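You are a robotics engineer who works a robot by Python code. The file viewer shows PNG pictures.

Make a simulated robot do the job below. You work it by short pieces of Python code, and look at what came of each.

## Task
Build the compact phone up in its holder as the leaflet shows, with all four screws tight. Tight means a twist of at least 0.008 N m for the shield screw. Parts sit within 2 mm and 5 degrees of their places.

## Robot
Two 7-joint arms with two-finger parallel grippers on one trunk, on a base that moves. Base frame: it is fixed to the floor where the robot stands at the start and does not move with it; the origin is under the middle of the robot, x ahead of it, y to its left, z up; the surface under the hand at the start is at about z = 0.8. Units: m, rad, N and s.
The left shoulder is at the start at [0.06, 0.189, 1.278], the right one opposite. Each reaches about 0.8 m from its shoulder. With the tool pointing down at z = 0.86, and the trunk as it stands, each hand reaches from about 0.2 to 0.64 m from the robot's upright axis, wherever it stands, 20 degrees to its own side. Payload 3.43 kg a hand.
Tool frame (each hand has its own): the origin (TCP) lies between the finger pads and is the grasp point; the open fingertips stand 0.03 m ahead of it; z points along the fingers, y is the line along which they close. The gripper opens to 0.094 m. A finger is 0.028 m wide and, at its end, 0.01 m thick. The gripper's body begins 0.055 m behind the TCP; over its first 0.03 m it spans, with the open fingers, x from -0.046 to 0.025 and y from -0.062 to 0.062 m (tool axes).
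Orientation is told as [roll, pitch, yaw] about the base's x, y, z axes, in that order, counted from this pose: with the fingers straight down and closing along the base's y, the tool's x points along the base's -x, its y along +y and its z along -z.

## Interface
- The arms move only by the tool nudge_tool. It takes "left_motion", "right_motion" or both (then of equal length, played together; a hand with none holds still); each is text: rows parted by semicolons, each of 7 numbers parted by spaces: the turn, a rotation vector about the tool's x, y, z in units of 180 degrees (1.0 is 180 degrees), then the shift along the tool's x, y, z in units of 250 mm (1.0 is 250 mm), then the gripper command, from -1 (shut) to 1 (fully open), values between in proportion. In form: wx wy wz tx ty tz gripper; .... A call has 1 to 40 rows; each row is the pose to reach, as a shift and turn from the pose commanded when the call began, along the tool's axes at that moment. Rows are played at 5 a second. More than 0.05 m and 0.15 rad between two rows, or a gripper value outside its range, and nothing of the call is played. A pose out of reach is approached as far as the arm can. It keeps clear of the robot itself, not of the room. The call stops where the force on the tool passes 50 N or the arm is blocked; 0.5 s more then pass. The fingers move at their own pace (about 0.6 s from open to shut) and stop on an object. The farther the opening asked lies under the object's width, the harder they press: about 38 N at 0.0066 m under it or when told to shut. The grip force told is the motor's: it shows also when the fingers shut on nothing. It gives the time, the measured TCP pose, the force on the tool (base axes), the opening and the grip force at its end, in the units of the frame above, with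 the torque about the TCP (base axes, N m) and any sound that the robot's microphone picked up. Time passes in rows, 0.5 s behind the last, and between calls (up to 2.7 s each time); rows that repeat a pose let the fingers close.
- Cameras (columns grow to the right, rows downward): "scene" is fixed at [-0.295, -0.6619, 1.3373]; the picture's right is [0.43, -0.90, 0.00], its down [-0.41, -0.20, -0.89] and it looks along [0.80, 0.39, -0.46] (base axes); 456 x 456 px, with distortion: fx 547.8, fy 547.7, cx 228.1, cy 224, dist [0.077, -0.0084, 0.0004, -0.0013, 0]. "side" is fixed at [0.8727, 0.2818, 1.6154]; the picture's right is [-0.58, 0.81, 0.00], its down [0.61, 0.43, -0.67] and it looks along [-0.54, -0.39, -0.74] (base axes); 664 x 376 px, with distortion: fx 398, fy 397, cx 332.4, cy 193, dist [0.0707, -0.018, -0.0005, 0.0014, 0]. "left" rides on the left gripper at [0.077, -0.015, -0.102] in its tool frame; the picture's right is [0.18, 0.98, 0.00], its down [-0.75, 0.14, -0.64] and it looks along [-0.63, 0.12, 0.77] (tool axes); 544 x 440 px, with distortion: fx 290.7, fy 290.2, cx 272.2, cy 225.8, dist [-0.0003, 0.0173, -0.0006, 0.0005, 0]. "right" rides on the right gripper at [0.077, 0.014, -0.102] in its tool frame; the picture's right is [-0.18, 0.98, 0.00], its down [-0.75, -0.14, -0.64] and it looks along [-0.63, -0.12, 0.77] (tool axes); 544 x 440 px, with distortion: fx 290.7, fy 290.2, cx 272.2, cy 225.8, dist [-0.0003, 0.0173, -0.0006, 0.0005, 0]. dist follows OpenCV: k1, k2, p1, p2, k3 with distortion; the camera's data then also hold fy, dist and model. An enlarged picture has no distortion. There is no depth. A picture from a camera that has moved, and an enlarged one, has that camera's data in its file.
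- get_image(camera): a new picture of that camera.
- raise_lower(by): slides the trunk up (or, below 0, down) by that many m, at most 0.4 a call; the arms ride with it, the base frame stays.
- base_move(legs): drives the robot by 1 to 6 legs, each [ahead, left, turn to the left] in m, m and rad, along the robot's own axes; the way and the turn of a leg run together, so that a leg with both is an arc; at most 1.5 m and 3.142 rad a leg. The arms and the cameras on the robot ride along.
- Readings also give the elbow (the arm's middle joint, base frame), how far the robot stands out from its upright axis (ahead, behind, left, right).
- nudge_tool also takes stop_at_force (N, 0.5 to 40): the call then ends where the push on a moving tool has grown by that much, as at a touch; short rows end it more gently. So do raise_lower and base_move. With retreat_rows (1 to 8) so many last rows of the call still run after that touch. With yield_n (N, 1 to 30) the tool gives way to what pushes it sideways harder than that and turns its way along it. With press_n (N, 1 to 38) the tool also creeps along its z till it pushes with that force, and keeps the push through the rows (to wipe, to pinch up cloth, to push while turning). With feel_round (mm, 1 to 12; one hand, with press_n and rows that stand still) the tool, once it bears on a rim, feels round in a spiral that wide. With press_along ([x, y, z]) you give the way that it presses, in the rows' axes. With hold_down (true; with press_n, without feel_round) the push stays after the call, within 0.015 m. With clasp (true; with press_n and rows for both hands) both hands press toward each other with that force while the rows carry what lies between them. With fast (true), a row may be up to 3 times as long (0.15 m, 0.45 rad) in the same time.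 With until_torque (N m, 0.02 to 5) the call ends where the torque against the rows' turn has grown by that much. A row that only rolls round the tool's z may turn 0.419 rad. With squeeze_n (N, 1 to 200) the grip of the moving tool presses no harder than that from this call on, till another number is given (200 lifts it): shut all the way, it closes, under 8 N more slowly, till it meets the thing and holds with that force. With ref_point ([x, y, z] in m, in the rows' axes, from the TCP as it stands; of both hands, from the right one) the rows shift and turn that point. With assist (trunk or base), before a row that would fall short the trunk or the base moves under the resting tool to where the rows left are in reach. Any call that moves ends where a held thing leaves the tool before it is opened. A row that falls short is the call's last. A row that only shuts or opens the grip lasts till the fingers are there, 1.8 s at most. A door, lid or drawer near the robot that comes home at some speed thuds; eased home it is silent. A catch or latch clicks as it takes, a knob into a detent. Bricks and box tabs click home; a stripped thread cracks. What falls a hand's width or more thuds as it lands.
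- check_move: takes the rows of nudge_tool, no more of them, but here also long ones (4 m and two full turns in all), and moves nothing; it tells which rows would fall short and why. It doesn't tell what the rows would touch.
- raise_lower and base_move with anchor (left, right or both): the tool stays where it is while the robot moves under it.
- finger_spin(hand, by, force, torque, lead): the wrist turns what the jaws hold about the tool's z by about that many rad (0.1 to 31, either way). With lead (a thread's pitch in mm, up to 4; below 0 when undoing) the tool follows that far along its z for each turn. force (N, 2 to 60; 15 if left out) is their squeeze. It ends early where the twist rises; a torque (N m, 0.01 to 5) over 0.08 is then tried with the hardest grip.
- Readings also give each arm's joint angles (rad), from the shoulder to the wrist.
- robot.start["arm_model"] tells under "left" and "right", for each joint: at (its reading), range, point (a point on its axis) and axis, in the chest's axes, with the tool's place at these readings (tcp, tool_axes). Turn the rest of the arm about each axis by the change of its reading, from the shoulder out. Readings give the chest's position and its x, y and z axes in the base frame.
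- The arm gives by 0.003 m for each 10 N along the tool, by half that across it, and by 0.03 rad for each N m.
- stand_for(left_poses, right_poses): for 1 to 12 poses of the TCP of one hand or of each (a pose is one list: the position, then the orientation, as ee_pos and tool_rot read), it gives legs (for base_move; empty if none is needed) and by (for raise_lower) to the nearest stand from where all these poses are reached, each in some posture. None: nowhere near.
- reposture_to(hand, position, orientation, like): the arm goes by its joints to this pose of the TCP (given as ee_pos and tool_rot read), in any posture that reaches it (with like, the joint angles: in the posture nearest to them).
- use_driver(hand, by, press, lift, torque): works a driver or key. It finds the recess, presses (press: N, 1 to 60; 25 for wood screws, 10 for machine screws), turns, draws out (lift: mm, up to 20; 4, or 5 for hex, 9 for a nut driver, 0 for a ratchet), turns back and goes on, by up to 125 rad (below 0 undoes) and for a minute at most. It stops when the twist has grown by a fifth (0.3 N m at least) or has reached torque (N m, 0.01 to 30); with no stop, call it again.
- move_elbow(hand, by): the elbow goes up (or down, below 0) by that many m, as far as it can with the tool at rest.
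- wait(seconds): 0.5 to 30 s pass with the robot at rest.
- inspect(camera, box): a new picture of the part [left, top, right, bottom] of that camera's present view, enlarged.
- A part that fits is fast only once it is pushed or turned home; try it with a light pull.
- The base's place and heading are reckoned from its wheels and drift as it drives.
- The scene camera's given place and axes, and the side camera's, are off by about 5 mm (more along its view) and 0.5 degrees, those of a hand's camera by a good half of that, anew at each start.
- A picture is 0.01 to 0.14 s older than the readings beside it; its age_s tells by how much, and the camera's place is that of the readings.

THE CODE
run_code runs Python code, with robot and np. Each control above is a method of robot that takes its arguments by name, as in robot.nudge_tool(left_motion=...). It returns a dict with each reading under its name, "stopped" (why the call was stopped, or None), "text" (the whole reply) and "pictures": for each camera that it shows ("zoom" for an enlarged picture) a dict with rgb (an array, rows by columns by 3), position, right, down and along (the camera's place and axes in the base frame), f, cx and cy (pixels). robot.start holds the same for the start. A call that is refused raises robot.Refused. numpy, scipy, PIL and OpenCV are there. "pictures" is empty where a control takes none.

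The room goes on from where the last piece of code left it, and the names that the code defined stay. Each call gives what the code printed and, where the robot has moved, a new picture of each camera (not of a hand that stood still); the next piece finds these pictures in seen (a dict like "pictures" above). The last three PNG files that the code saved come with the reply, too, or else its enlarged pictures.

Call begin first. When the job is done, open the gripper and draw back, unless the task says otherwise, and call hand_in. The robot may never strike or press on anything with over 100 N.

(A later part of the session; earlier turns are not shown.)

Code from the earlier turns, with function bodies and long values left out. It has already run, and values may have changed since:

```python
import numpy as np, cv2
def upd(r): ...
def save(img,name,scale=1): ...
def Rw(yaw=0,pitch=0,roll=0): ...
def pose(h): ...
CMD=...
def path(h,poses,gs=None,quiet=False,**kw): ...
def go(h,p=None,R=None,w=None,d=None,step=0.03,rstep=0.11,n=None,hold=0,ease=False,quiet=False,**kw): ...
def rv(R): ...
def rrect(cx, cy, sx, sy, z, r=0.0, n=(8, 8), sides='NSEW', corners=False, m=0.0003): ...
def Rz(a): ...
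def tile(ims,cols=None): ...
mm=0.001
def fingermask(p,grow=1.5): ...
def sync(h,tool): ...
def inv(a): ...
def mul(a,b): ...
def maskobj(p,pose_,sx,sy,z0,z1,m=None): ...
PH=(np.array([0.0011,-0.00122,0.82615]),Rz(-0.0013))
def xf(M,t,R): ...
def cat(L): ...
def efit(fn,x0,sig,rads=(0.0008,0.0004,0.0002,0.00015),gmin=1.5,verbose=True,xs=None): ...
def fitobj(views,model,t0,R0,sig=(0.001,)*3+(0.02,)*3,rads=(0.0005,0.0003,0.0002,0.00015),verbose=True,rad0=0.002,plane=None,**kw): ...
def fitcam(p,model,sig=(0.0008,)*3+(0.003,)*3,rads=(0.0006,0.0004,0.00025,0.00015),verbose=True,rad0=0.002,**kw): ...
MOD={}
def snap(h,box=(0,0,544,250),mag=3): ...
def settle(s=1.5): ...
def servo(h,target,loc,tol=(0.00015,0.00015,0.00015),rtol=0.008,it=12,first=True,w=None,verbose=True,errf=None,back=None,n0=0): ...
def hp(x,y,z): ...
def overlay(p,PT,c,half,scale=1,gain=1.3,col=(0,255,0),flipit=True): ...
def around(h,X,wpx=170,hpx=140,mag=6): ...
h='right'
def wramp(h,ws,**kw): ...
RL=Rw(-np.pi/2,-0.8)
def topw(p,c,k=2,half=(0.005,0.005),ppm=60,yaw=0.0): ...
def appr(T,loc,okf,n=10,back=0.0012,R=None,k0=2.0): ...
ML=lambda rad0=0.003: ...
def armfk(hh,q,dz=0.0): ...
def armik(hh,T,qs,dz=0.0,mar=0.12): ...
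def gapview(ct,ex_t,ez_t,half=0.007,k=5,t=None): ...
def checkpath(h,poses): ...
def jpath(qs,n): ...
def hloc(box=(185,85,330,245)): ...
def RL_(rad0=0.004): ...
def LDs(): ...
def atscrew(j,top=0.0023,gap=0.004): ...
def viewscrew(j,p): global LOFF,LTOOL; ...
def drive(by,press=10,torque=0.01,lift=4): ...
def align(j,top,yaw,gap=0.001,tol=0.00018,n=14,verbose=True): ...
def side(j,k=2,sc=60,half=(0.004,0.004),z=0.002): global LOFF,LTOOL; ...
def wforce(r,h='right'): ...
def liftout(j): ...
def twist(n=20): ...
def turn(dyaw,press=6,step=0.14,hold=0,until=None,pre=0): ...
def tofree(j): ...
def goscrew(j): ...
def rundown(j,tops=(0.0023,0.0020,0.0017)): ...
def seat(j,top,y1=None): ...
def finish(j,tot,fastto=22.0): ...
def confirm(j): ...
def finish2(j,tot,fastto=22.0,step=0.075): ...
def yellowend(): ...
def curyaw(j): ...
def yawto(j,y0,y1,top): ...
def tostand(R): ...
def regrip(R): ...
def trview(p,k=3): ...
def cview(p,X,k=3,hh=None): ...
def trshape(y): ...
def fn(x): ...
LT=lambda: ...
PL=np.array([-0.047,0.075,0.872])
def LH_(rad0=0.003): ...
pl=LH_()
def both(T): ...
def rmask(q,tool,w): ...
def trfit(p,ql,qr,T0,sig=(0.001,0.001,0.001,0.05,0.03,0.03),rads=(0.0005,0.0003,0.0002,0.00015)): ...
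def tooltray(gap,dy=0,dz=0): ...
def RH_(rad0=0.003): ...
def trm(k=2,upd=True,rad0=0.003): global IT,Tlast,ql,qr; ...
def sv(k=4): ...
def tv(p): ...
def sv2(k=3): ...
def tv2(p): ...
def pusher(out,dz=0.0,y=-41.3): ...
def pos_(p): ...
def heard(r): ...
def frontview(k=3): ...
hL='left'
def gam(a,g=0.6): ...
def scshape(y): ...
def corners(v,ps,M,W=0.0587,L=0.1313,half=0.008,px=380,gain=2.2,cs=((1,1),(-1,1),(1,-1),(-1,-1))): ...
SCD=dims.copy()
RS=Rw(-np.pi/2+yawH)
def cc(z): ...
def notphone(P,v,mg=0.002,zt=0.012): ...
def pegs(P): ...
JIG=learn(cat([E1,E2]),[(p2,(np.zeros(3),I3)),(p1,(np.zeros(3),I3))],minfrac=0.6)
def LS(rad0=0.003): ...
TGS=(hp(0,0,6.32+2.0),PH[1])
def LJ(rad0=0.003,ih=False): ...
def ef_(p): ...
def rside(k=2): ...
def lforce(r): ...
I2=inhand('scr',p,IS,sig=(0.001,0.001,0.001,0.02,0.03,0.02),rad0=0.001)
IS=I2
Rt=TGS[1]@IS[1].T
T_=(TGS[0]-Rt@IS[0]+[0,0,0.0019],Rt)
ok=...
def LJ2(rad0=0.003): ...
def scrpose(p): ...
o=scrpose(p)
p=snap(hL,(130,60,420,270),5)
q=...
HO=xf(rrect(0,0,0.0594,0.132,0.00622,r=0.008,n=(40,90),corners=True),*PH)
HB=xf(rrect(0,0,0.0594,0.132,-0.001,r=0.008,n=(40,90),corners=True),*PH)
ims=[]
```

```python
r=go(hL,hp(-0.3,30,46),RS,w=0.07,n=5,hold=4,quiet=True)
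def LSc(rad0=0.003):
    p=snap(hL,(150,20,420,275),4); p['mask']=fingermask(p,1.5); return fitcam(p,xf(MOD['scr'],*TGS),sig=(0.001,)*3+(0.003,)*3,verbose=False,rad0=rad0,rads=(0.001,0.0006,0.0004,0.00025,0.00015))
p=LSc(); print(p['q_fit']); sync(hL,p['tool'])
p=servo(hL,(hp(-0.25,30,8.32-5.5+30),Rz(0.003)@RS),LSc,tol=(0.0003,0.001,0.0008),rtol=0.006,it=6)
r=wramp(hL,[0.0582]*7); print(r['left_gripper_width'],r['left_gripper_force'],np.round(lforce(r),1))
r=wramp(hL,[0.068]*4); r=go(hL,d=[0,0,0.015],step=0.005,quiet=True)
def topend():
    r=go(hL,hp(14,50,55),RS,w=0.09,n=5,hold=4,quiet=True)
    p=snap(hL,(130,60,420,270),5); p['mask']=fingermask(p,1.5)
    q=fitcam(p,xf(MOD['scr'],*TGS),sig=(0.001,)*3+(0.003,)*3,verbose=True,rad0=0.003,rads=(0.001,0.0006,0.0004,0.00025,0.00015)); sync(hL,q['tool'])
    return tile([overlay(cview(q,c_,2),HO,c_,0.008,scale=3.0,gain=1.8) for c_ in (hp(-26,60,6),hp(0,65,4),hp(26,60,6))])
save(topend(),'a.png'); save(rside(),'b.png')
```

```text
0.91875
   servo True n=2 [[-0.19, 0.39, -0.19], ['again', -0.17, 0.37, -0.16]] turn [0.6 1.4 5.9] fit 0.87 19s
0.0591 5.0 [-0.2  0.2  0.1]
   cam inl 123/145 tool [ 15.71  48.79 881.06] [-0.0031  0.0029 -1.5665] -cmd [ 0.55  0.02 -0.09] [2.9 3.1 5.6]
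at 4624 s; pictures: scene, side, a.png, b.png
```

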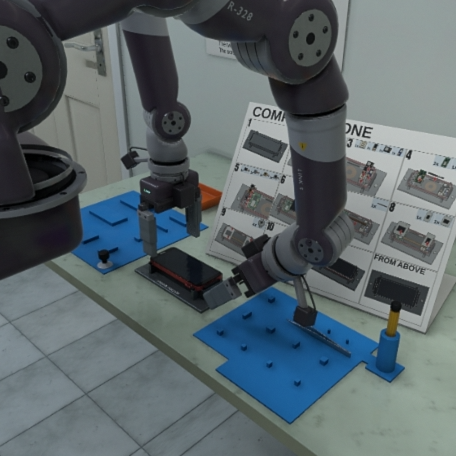

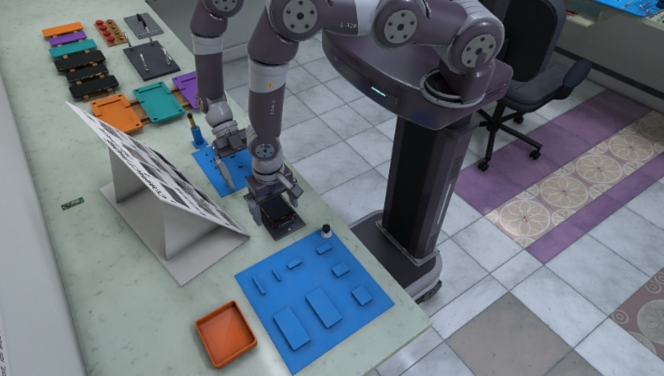

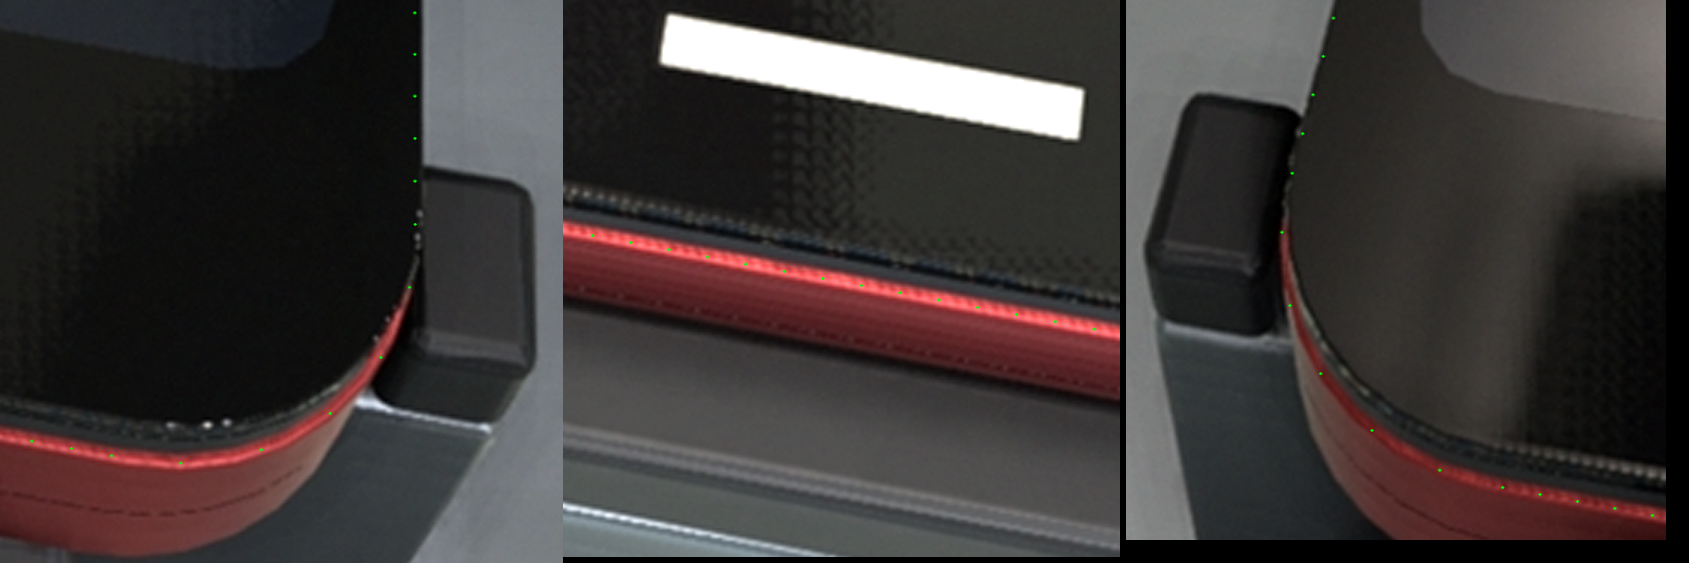

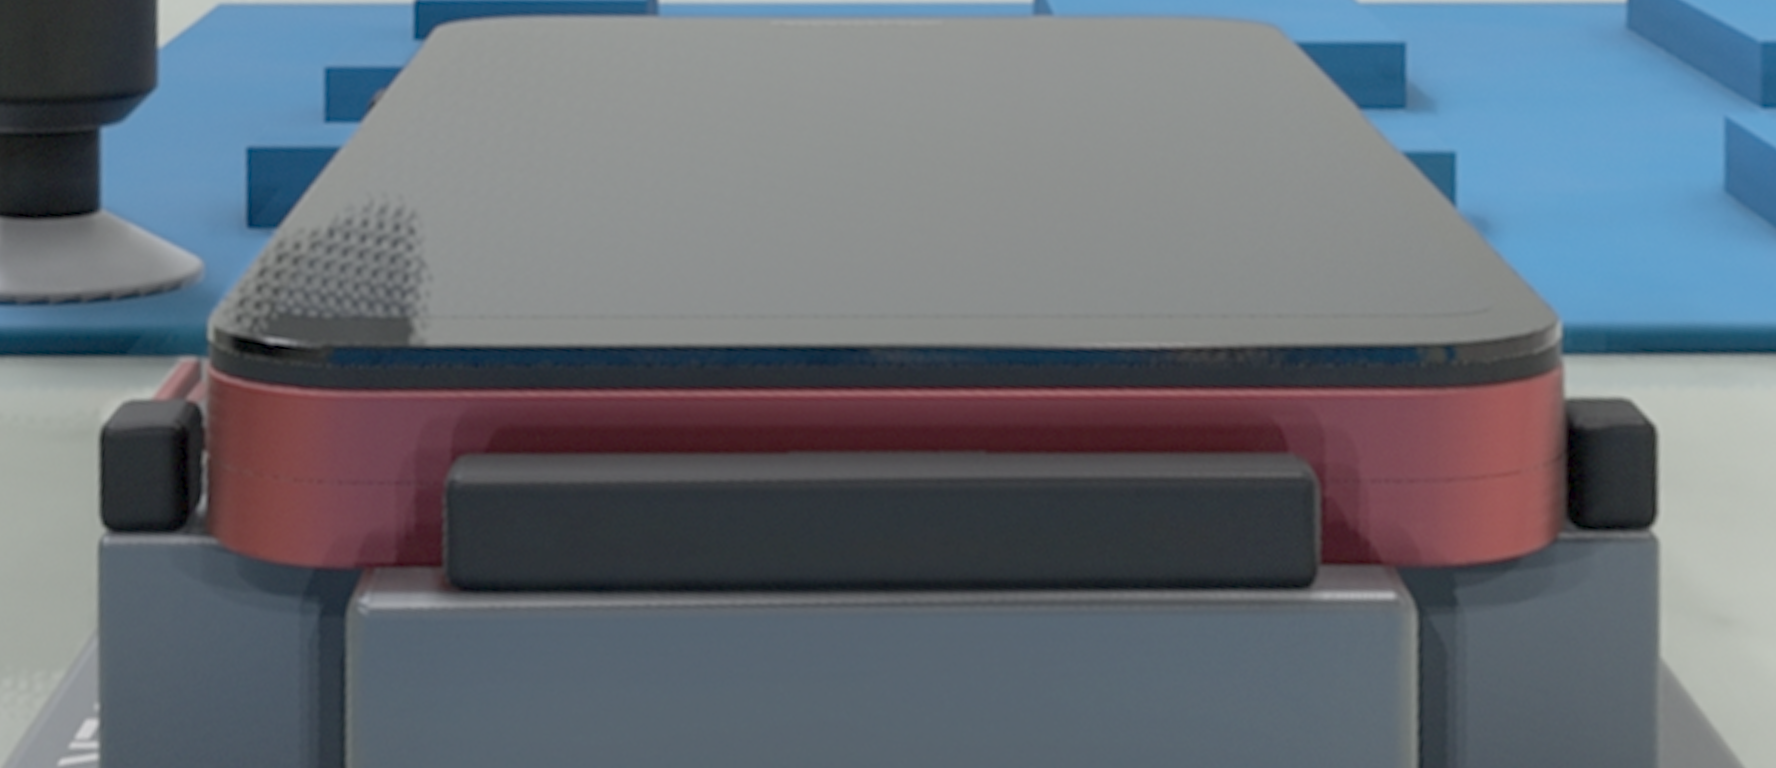

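```python
def spress(y,fmax=12):
    r=go(hL,hp(0,y,8.32+30+6),RS,w=0.036,n=6,hold=4,quiet=True)
    p=LSc(); print(p['q_fit']); 
    if p['q_fit']>0.6: CMD[hL]=(CMD[hL][0]+0.8*(p['tool'][0]-CMD[hL][0]),CMD[hL][1])
    r=go(hL,hp(0,y,8.32+30+0.8),RS,step=0.002,hold=4,quiet=True); hd=[]
    for k in range(12):
        F=lforce(r); hd+=heard(r); print(np.round(F,1),hd)
        if F[2]>fmax or (hd and F[2]>3): break
        r=go(hL,d=[0,0,-0.0009],n=1,hold=5,quiet=True)
    r=go(hL,hp(0,y,8.32+30+12),RS,step=0.004,quiet=True); return hd
hd=spress(0)
save(rside(),'b.png')
```

```text
0.7383177570093458
[-0.1  0.  -0. ] []
L t=4629 cmd [  1.1   -1.22 864.37] [ 0.    -0.    -1.572] rd-cmd [-0.4 -0.7  0. ] F [ 0.9 -0.6  1.8] w=36.4 gf=0.2  | heard: snap
[ 0.9 -0.6  1.8] ['heard: snap']
[-0.   0.1  3. ] ['heard: snap']
[-0.2  0.2  5.5] ['heard: snap']
at 4633 s; pictures: scene, left, side, b.png
```

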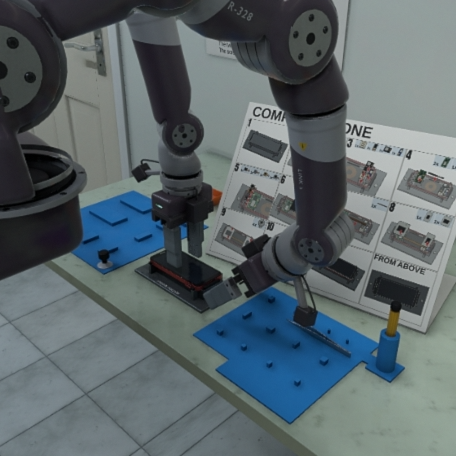

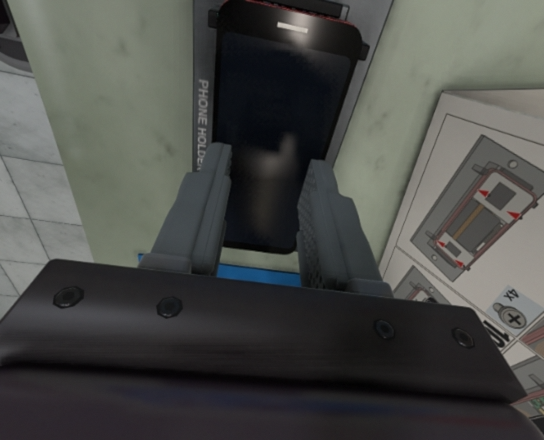

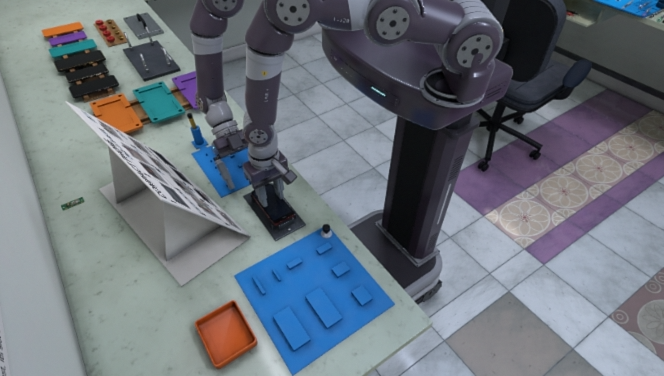

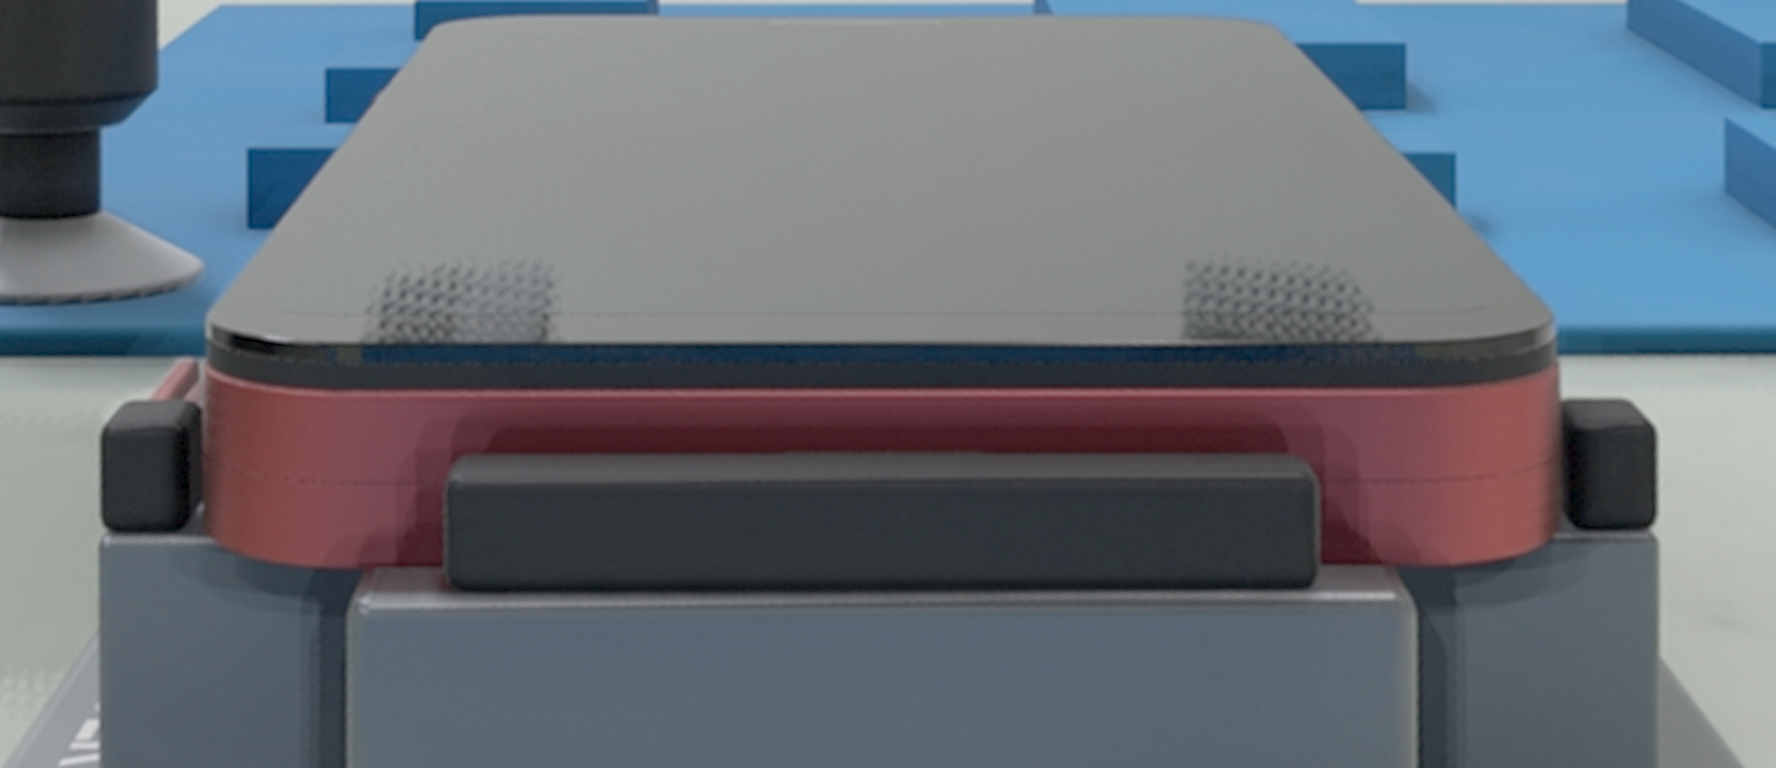

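```python
r=go(h,d=[0,-0.02,0.05],quiet=True); r=go(h,[0.0,-0.2,0.93],Rw(np.pi/2),quiet=True); r=go(h,[-0.04,-0.2,0.92],Rw(0),quiet=True); print(r['stopped'])
for y in (45,-30): print(spress(y,fmax=4.5))
r=go(hL,d=[0,0,0.04],quiet=True); r=go(hL,[0.0,0.14,0.92],RS,w=0.075,quiet=True)
r=go(hL,PL+[0,0,0.025],RL,quiet=True); r=go(hL,PL,RL,hold=4,quiet=True); print(r['stopped'])
pl=dict(pl); pl['tool']=(CMD[hL][0].copy(),pose(hL)[1])
save(sv2(3),'a.png')
```

```text
None
0.7090909090909091
[ 0.4 -0.1 -0.4] []
[ 0.  -0.1  0.1] []
[ 1.  -0.9  2.2] []
[1.7 1.5 5.4] []
[]
0.9705882352941176
[-0.1 -0.1 -0.2] []
[-0.1 -0.2  0.4] []
[-0.2  0.2  2.6] []
[-1.   0.3  5.2] []
[]
None
at 4665 s; pictures: scene, right, left, side, a.png
```

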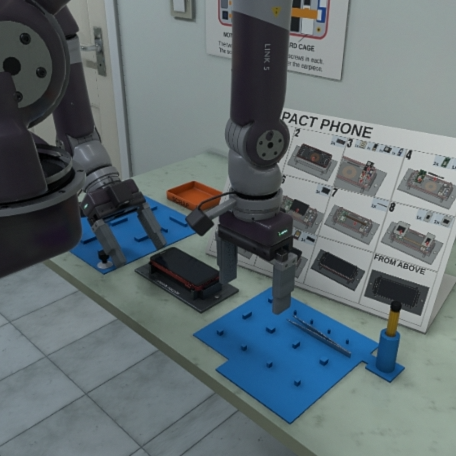

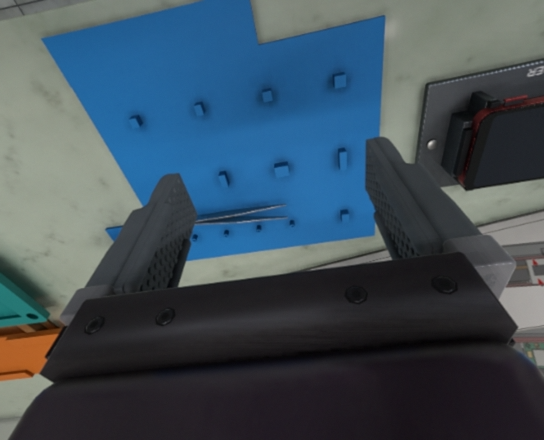

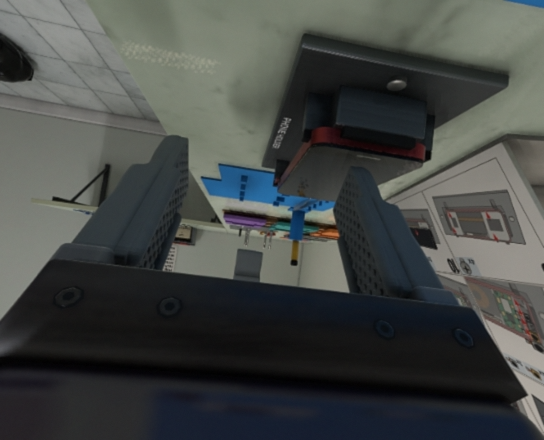

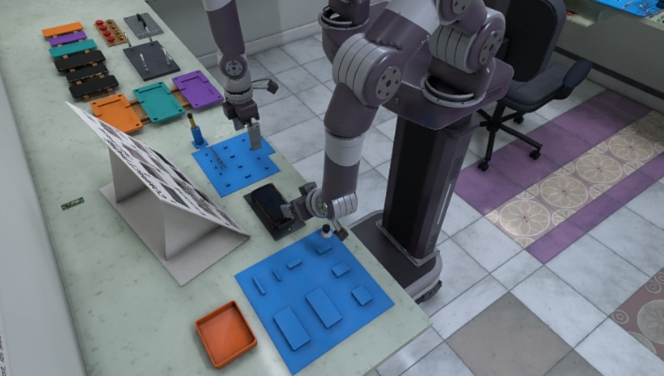

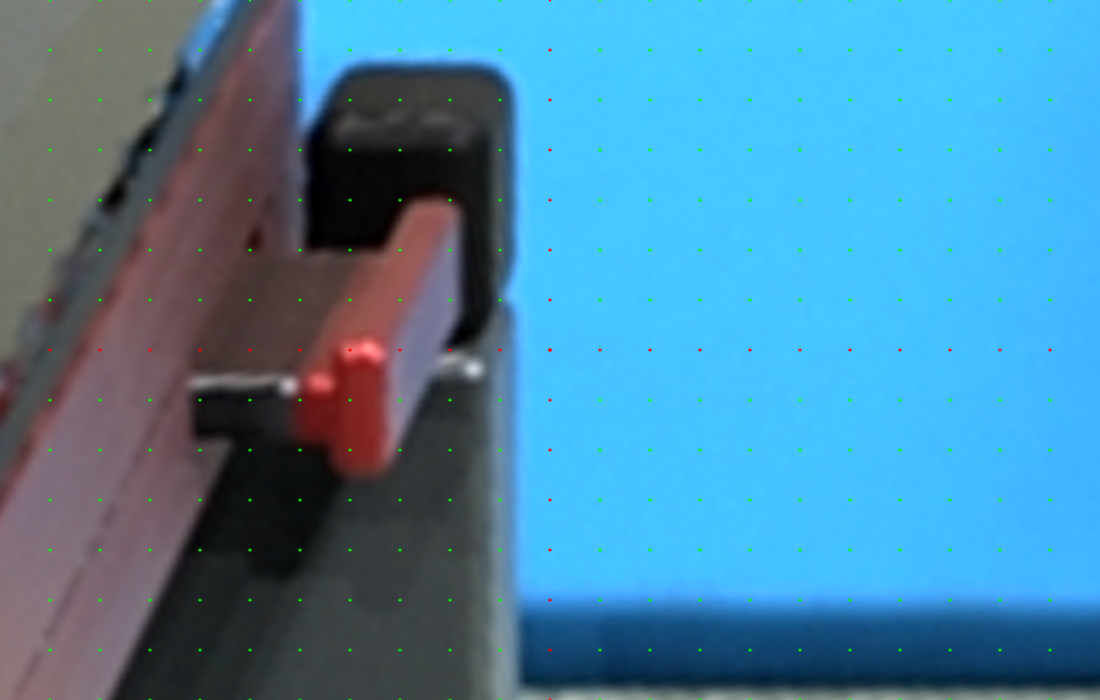

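```python
PM=cat([xf(scshape(SCD*mm),*TGS),xf(rrect(0,0,0.0594,0.132,-0.001,r=0.008,n=(10,40),sides='S'),*PH),xf(rrect(0,0,0.0592,0.132,0.00632,r=0.008,n=(10,40),sides='S'),*PH),JIG[:2]])
def RH2(rad0=0.003):
    p=snap('right',around('right',hp(-10,0,4),240,150),4); p['mask']=fingermask(p,2.5); return fitcam(p,PM,verbose=False,rad0=rad0,rads=(0.001,0.0006,0.0004,0.00025,0.00015))
r=go(h,*pusher(22,45),w=0.004,quiet=True); r=wramp(h,[0.004]*3); r=wramp(h,[0.0]*6,squeeze_n=14)
r=go(h,*pusher(16,1.4),step=0.012,hold=3,quiet=True); r=go(h,*pusher(8,1.4),step=0.004,hold=4,quiet=True)
p=RH2(); print(p['q_fit'],np.round(pos_(p),2))
save(sv2(2),'a.png'); save(overlay(p,PM,hp(-15,10,4),0.07,scale=0.8,gain=1.6),'b.png')
```

```text
0.7669902912621359 [ -8.12 -41.58  -2.42]
at 4672 s; pictures: scene, right, side, a.png, b.png
```

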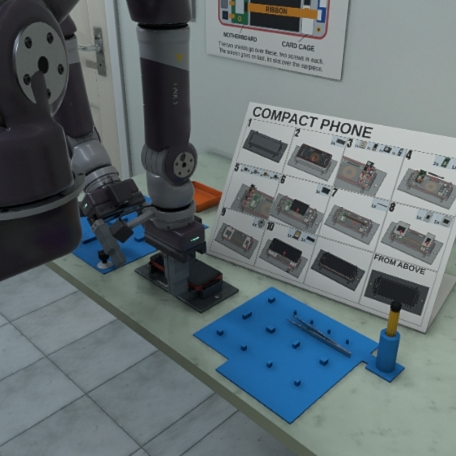

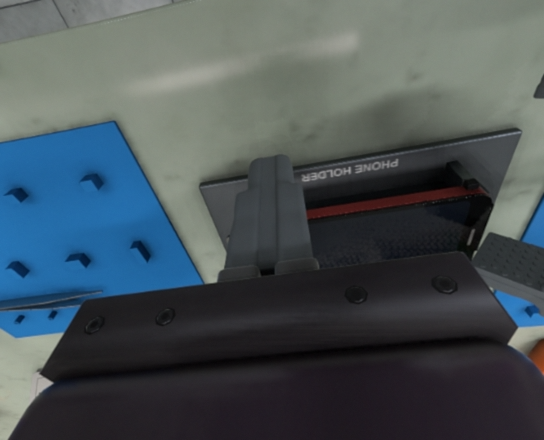

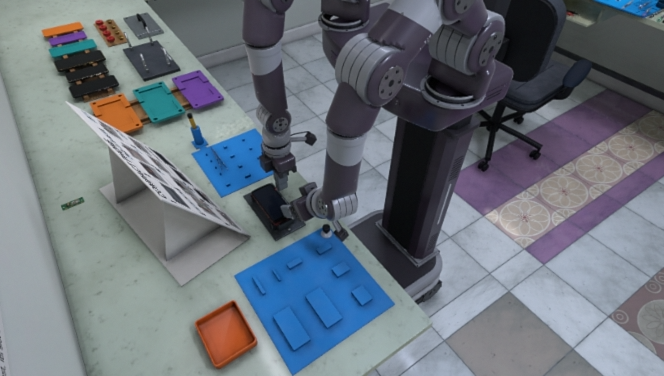

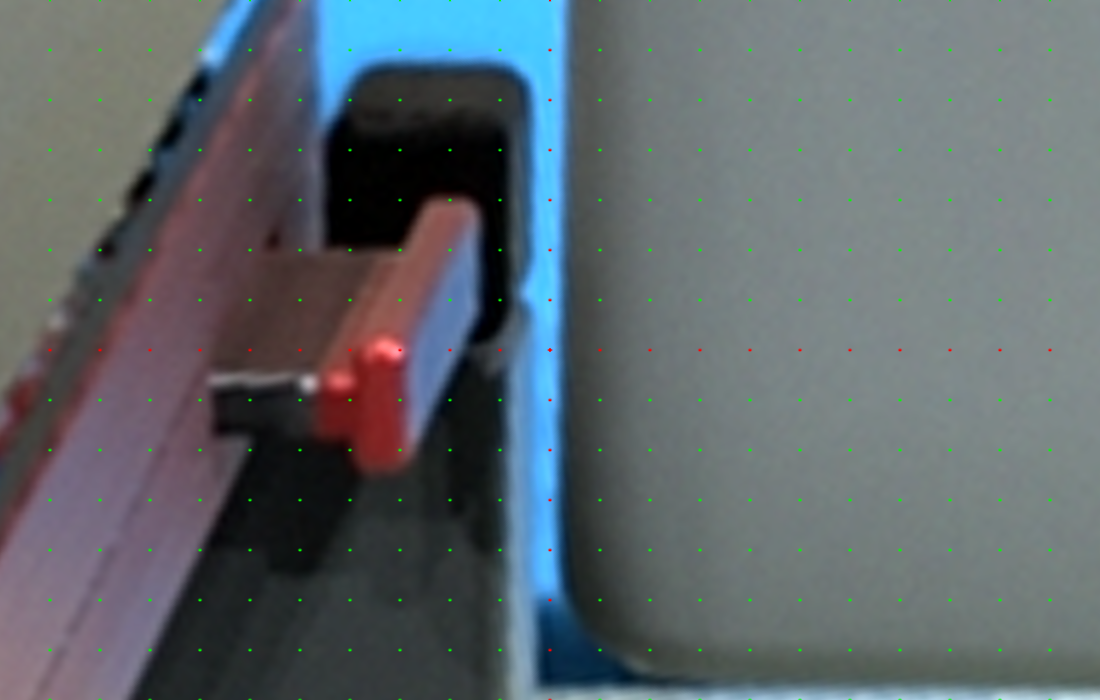

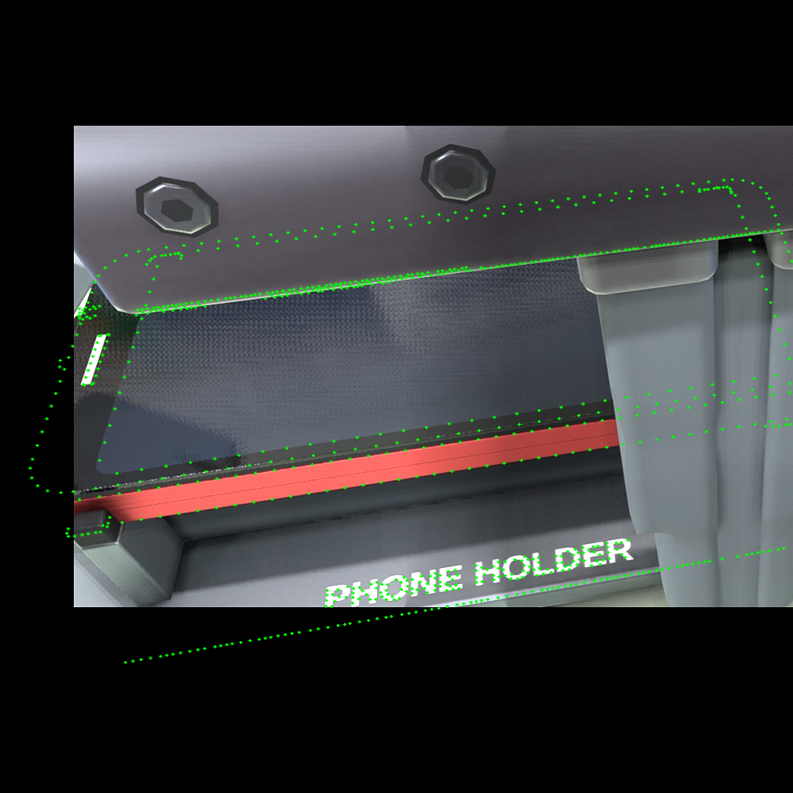

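```python
sync(h,p['tool'])
for out in (5,3.5,2.5,1.6,0.8,0.1,-0.6,-1.3):
    r=go(h,*pusher(out,1.4),step=0.0005,hold=6,quiet=True); F=wforce(r); print(out,np.round(F,1),heard(r))
    if heard(r) or np.linalg.norm(F)>4.5: break
r=settle(2.0)
r=go(h,d=[-0.004,0,0],step=0.0005,hold=2,quiet=True); r=go(h,d=[-0.008,0,0],step=0.002,hold=3,quiet=True); ims=[sv2(3)]
r=robot.wait(seconds=30); upd(r); print(heard(r)); ims.append(sv2(3))
save(tile([a[:,:800] for a in ims]),'a.png')
```

```text
5 [-0.2 -0.1  0. ] []
3.5 [-0.2  0.  -0. ] []
2.5 [ 0.2 -0.  -0.1] []
1.6 [-0.2 -0.2  0. ] []
0.8 [-1.1  0.2  0.2] []
0.1 [-3.6  0.6  0.1] []
-0.6 [-3.9  0.6  0.1] []
-1.3 [-5.3 -0.7 -0.4] []
[]
at 4723 s; pictures: scene, side, a.png
```

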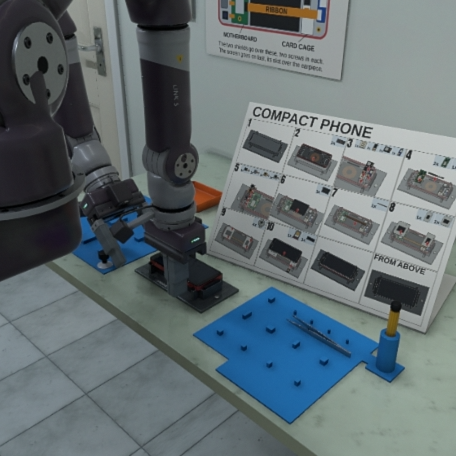

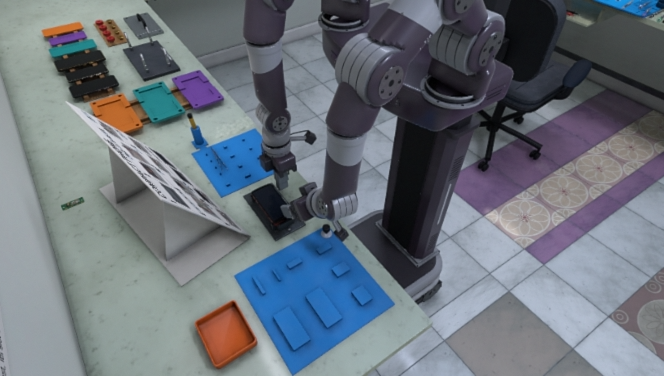

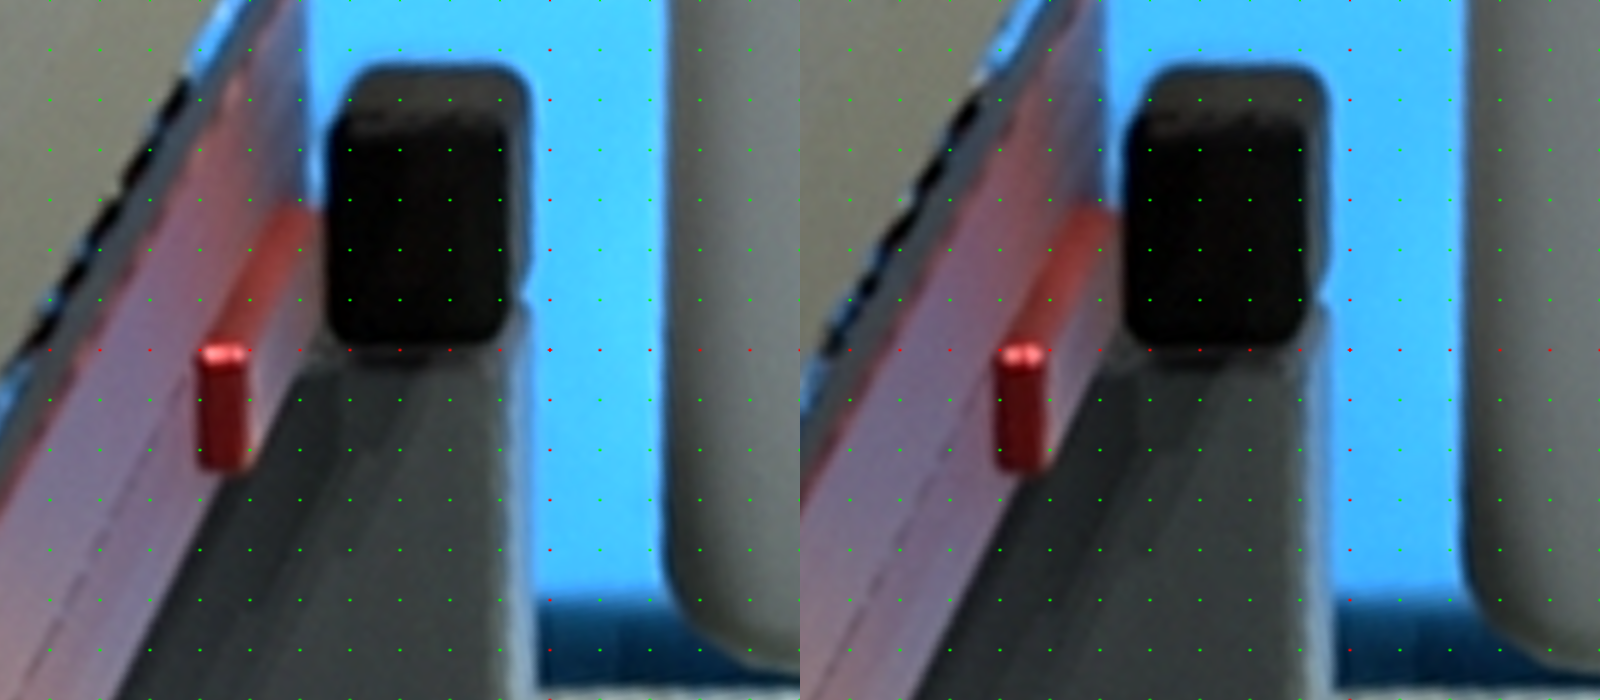

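```python
r=go(h,*pusher(3,1.2),step=0.002,hold=3,quiet=True)
seq=[(0.4,1.2,-41.3),(0.1,1.7,-41.3),(0.1,2.1,-41.3),(0.1,2.1,-41.9),(0.1,2.1,-42.4),(0.1,1.7,-41.8),(0.1,2.0,-41.2),(0.1,2.0,-40.7),(0.1,1.4,-41.2),(0.1,1.0,-41.4)]
for out,dz,y in seq:
    r=go(h,*pusher(out,dz,y),step=0.0004,hold=5,quiet=True); F=wforce(r); print(out,dz,y,np.round(F,1),heard(r))
    if heard(r) or np.linalg.norm(F)>7: break
r=go(h,d=[-0.004,0,0],step=0.0004,hold=2,quiet=True); r=go(h,d=[-0.008,0,0],step=0.002,hold=3,quiet=True); ims=[ims[-1],sv2(3)]
save(tile([a[:,:800] for a in ims]),'a.png')
```

```text
0.4 1.2 -41.3 [-2.5 -0.4 -0. ] []
0.1 1.7 -41.3 [-2.7 -0.3 -0.4] []
0.1 2.1 -41.3 [-2.8 -0.2 -0.4] []
0.1 2.1 -41.9 [-3.1  0.6 -0.4] []
0.1 2.1 -42.4 [-3.2  0.4 -0.2] []
0.1 1.7 -41.8 [-3.2  0.7 -0.2] []
0.1 2.0 -41.2 [-2.5 -0.4 -0.1] []
0.1 2.0 -40.7 [-3.2 -0.4  0.3] []
0.1 1.4 -41.2 [-3.  -0.2 -0. ] []
0.1 1.0 -41.4 [-2.9 -0.4  0.3] []
at 4745 s; pictures: scene, side, a.png
```

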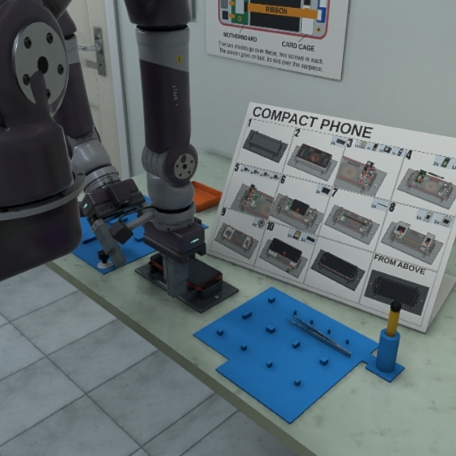

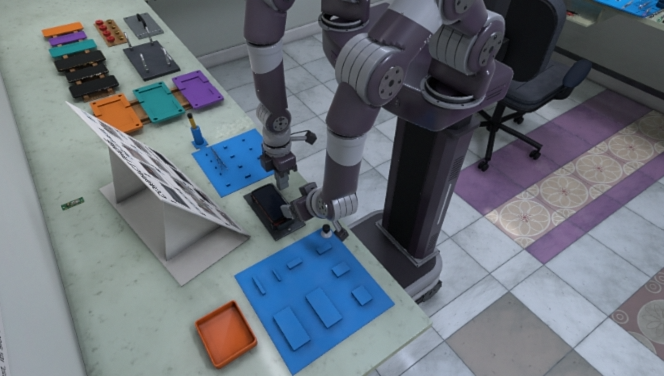

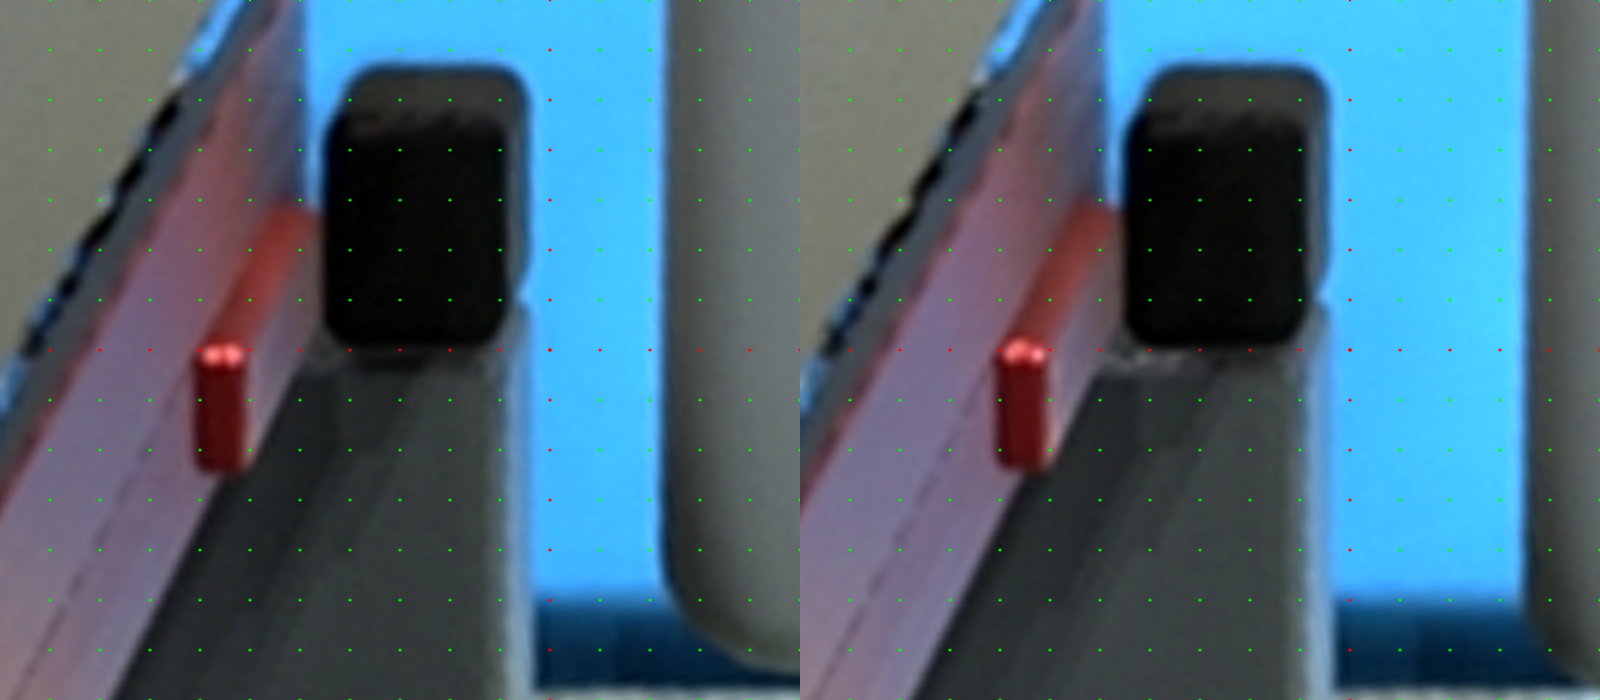

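```python
r=go(h,d=[-0.02,0,0.012],step=0.006,quiet=True); r=wramp(h,[0.09]*5,squeeze_n=200)
r=go(h,hp(-85,-25,50),Rw(0,-0.3),hold=4,quiet=True); print(r['stopped'])
q=snap(h,(170,110,480,260),5); save(gam(q['rgb'][::-1,::-1],0.65),'a.png',1.15)
r=go(h,[-0.08,-0.06,0.93],Rw(0),quiet=True); r=go(h,[-0.06,-0.2,0.99],Rw(0),w=0.094,quiet=True); print(r['stopped'])
save(sv2(3),'b.png')
r=go(hL,d=[0,0.02,0.06],quiet=True); r=go(hL,[0.015,0.045,0.95],RS,w=0.094,hold=3,quiet=True); print(r['stopped'])
q=snap(hL,(170,0,380,230),5); save(gam(np.rot90(q['rgb'],1),0.65),'c.png')
```

```text
None
None
None
at 4756 s; pictures: scene, right, left, side, a.png, b.png, c.png
```

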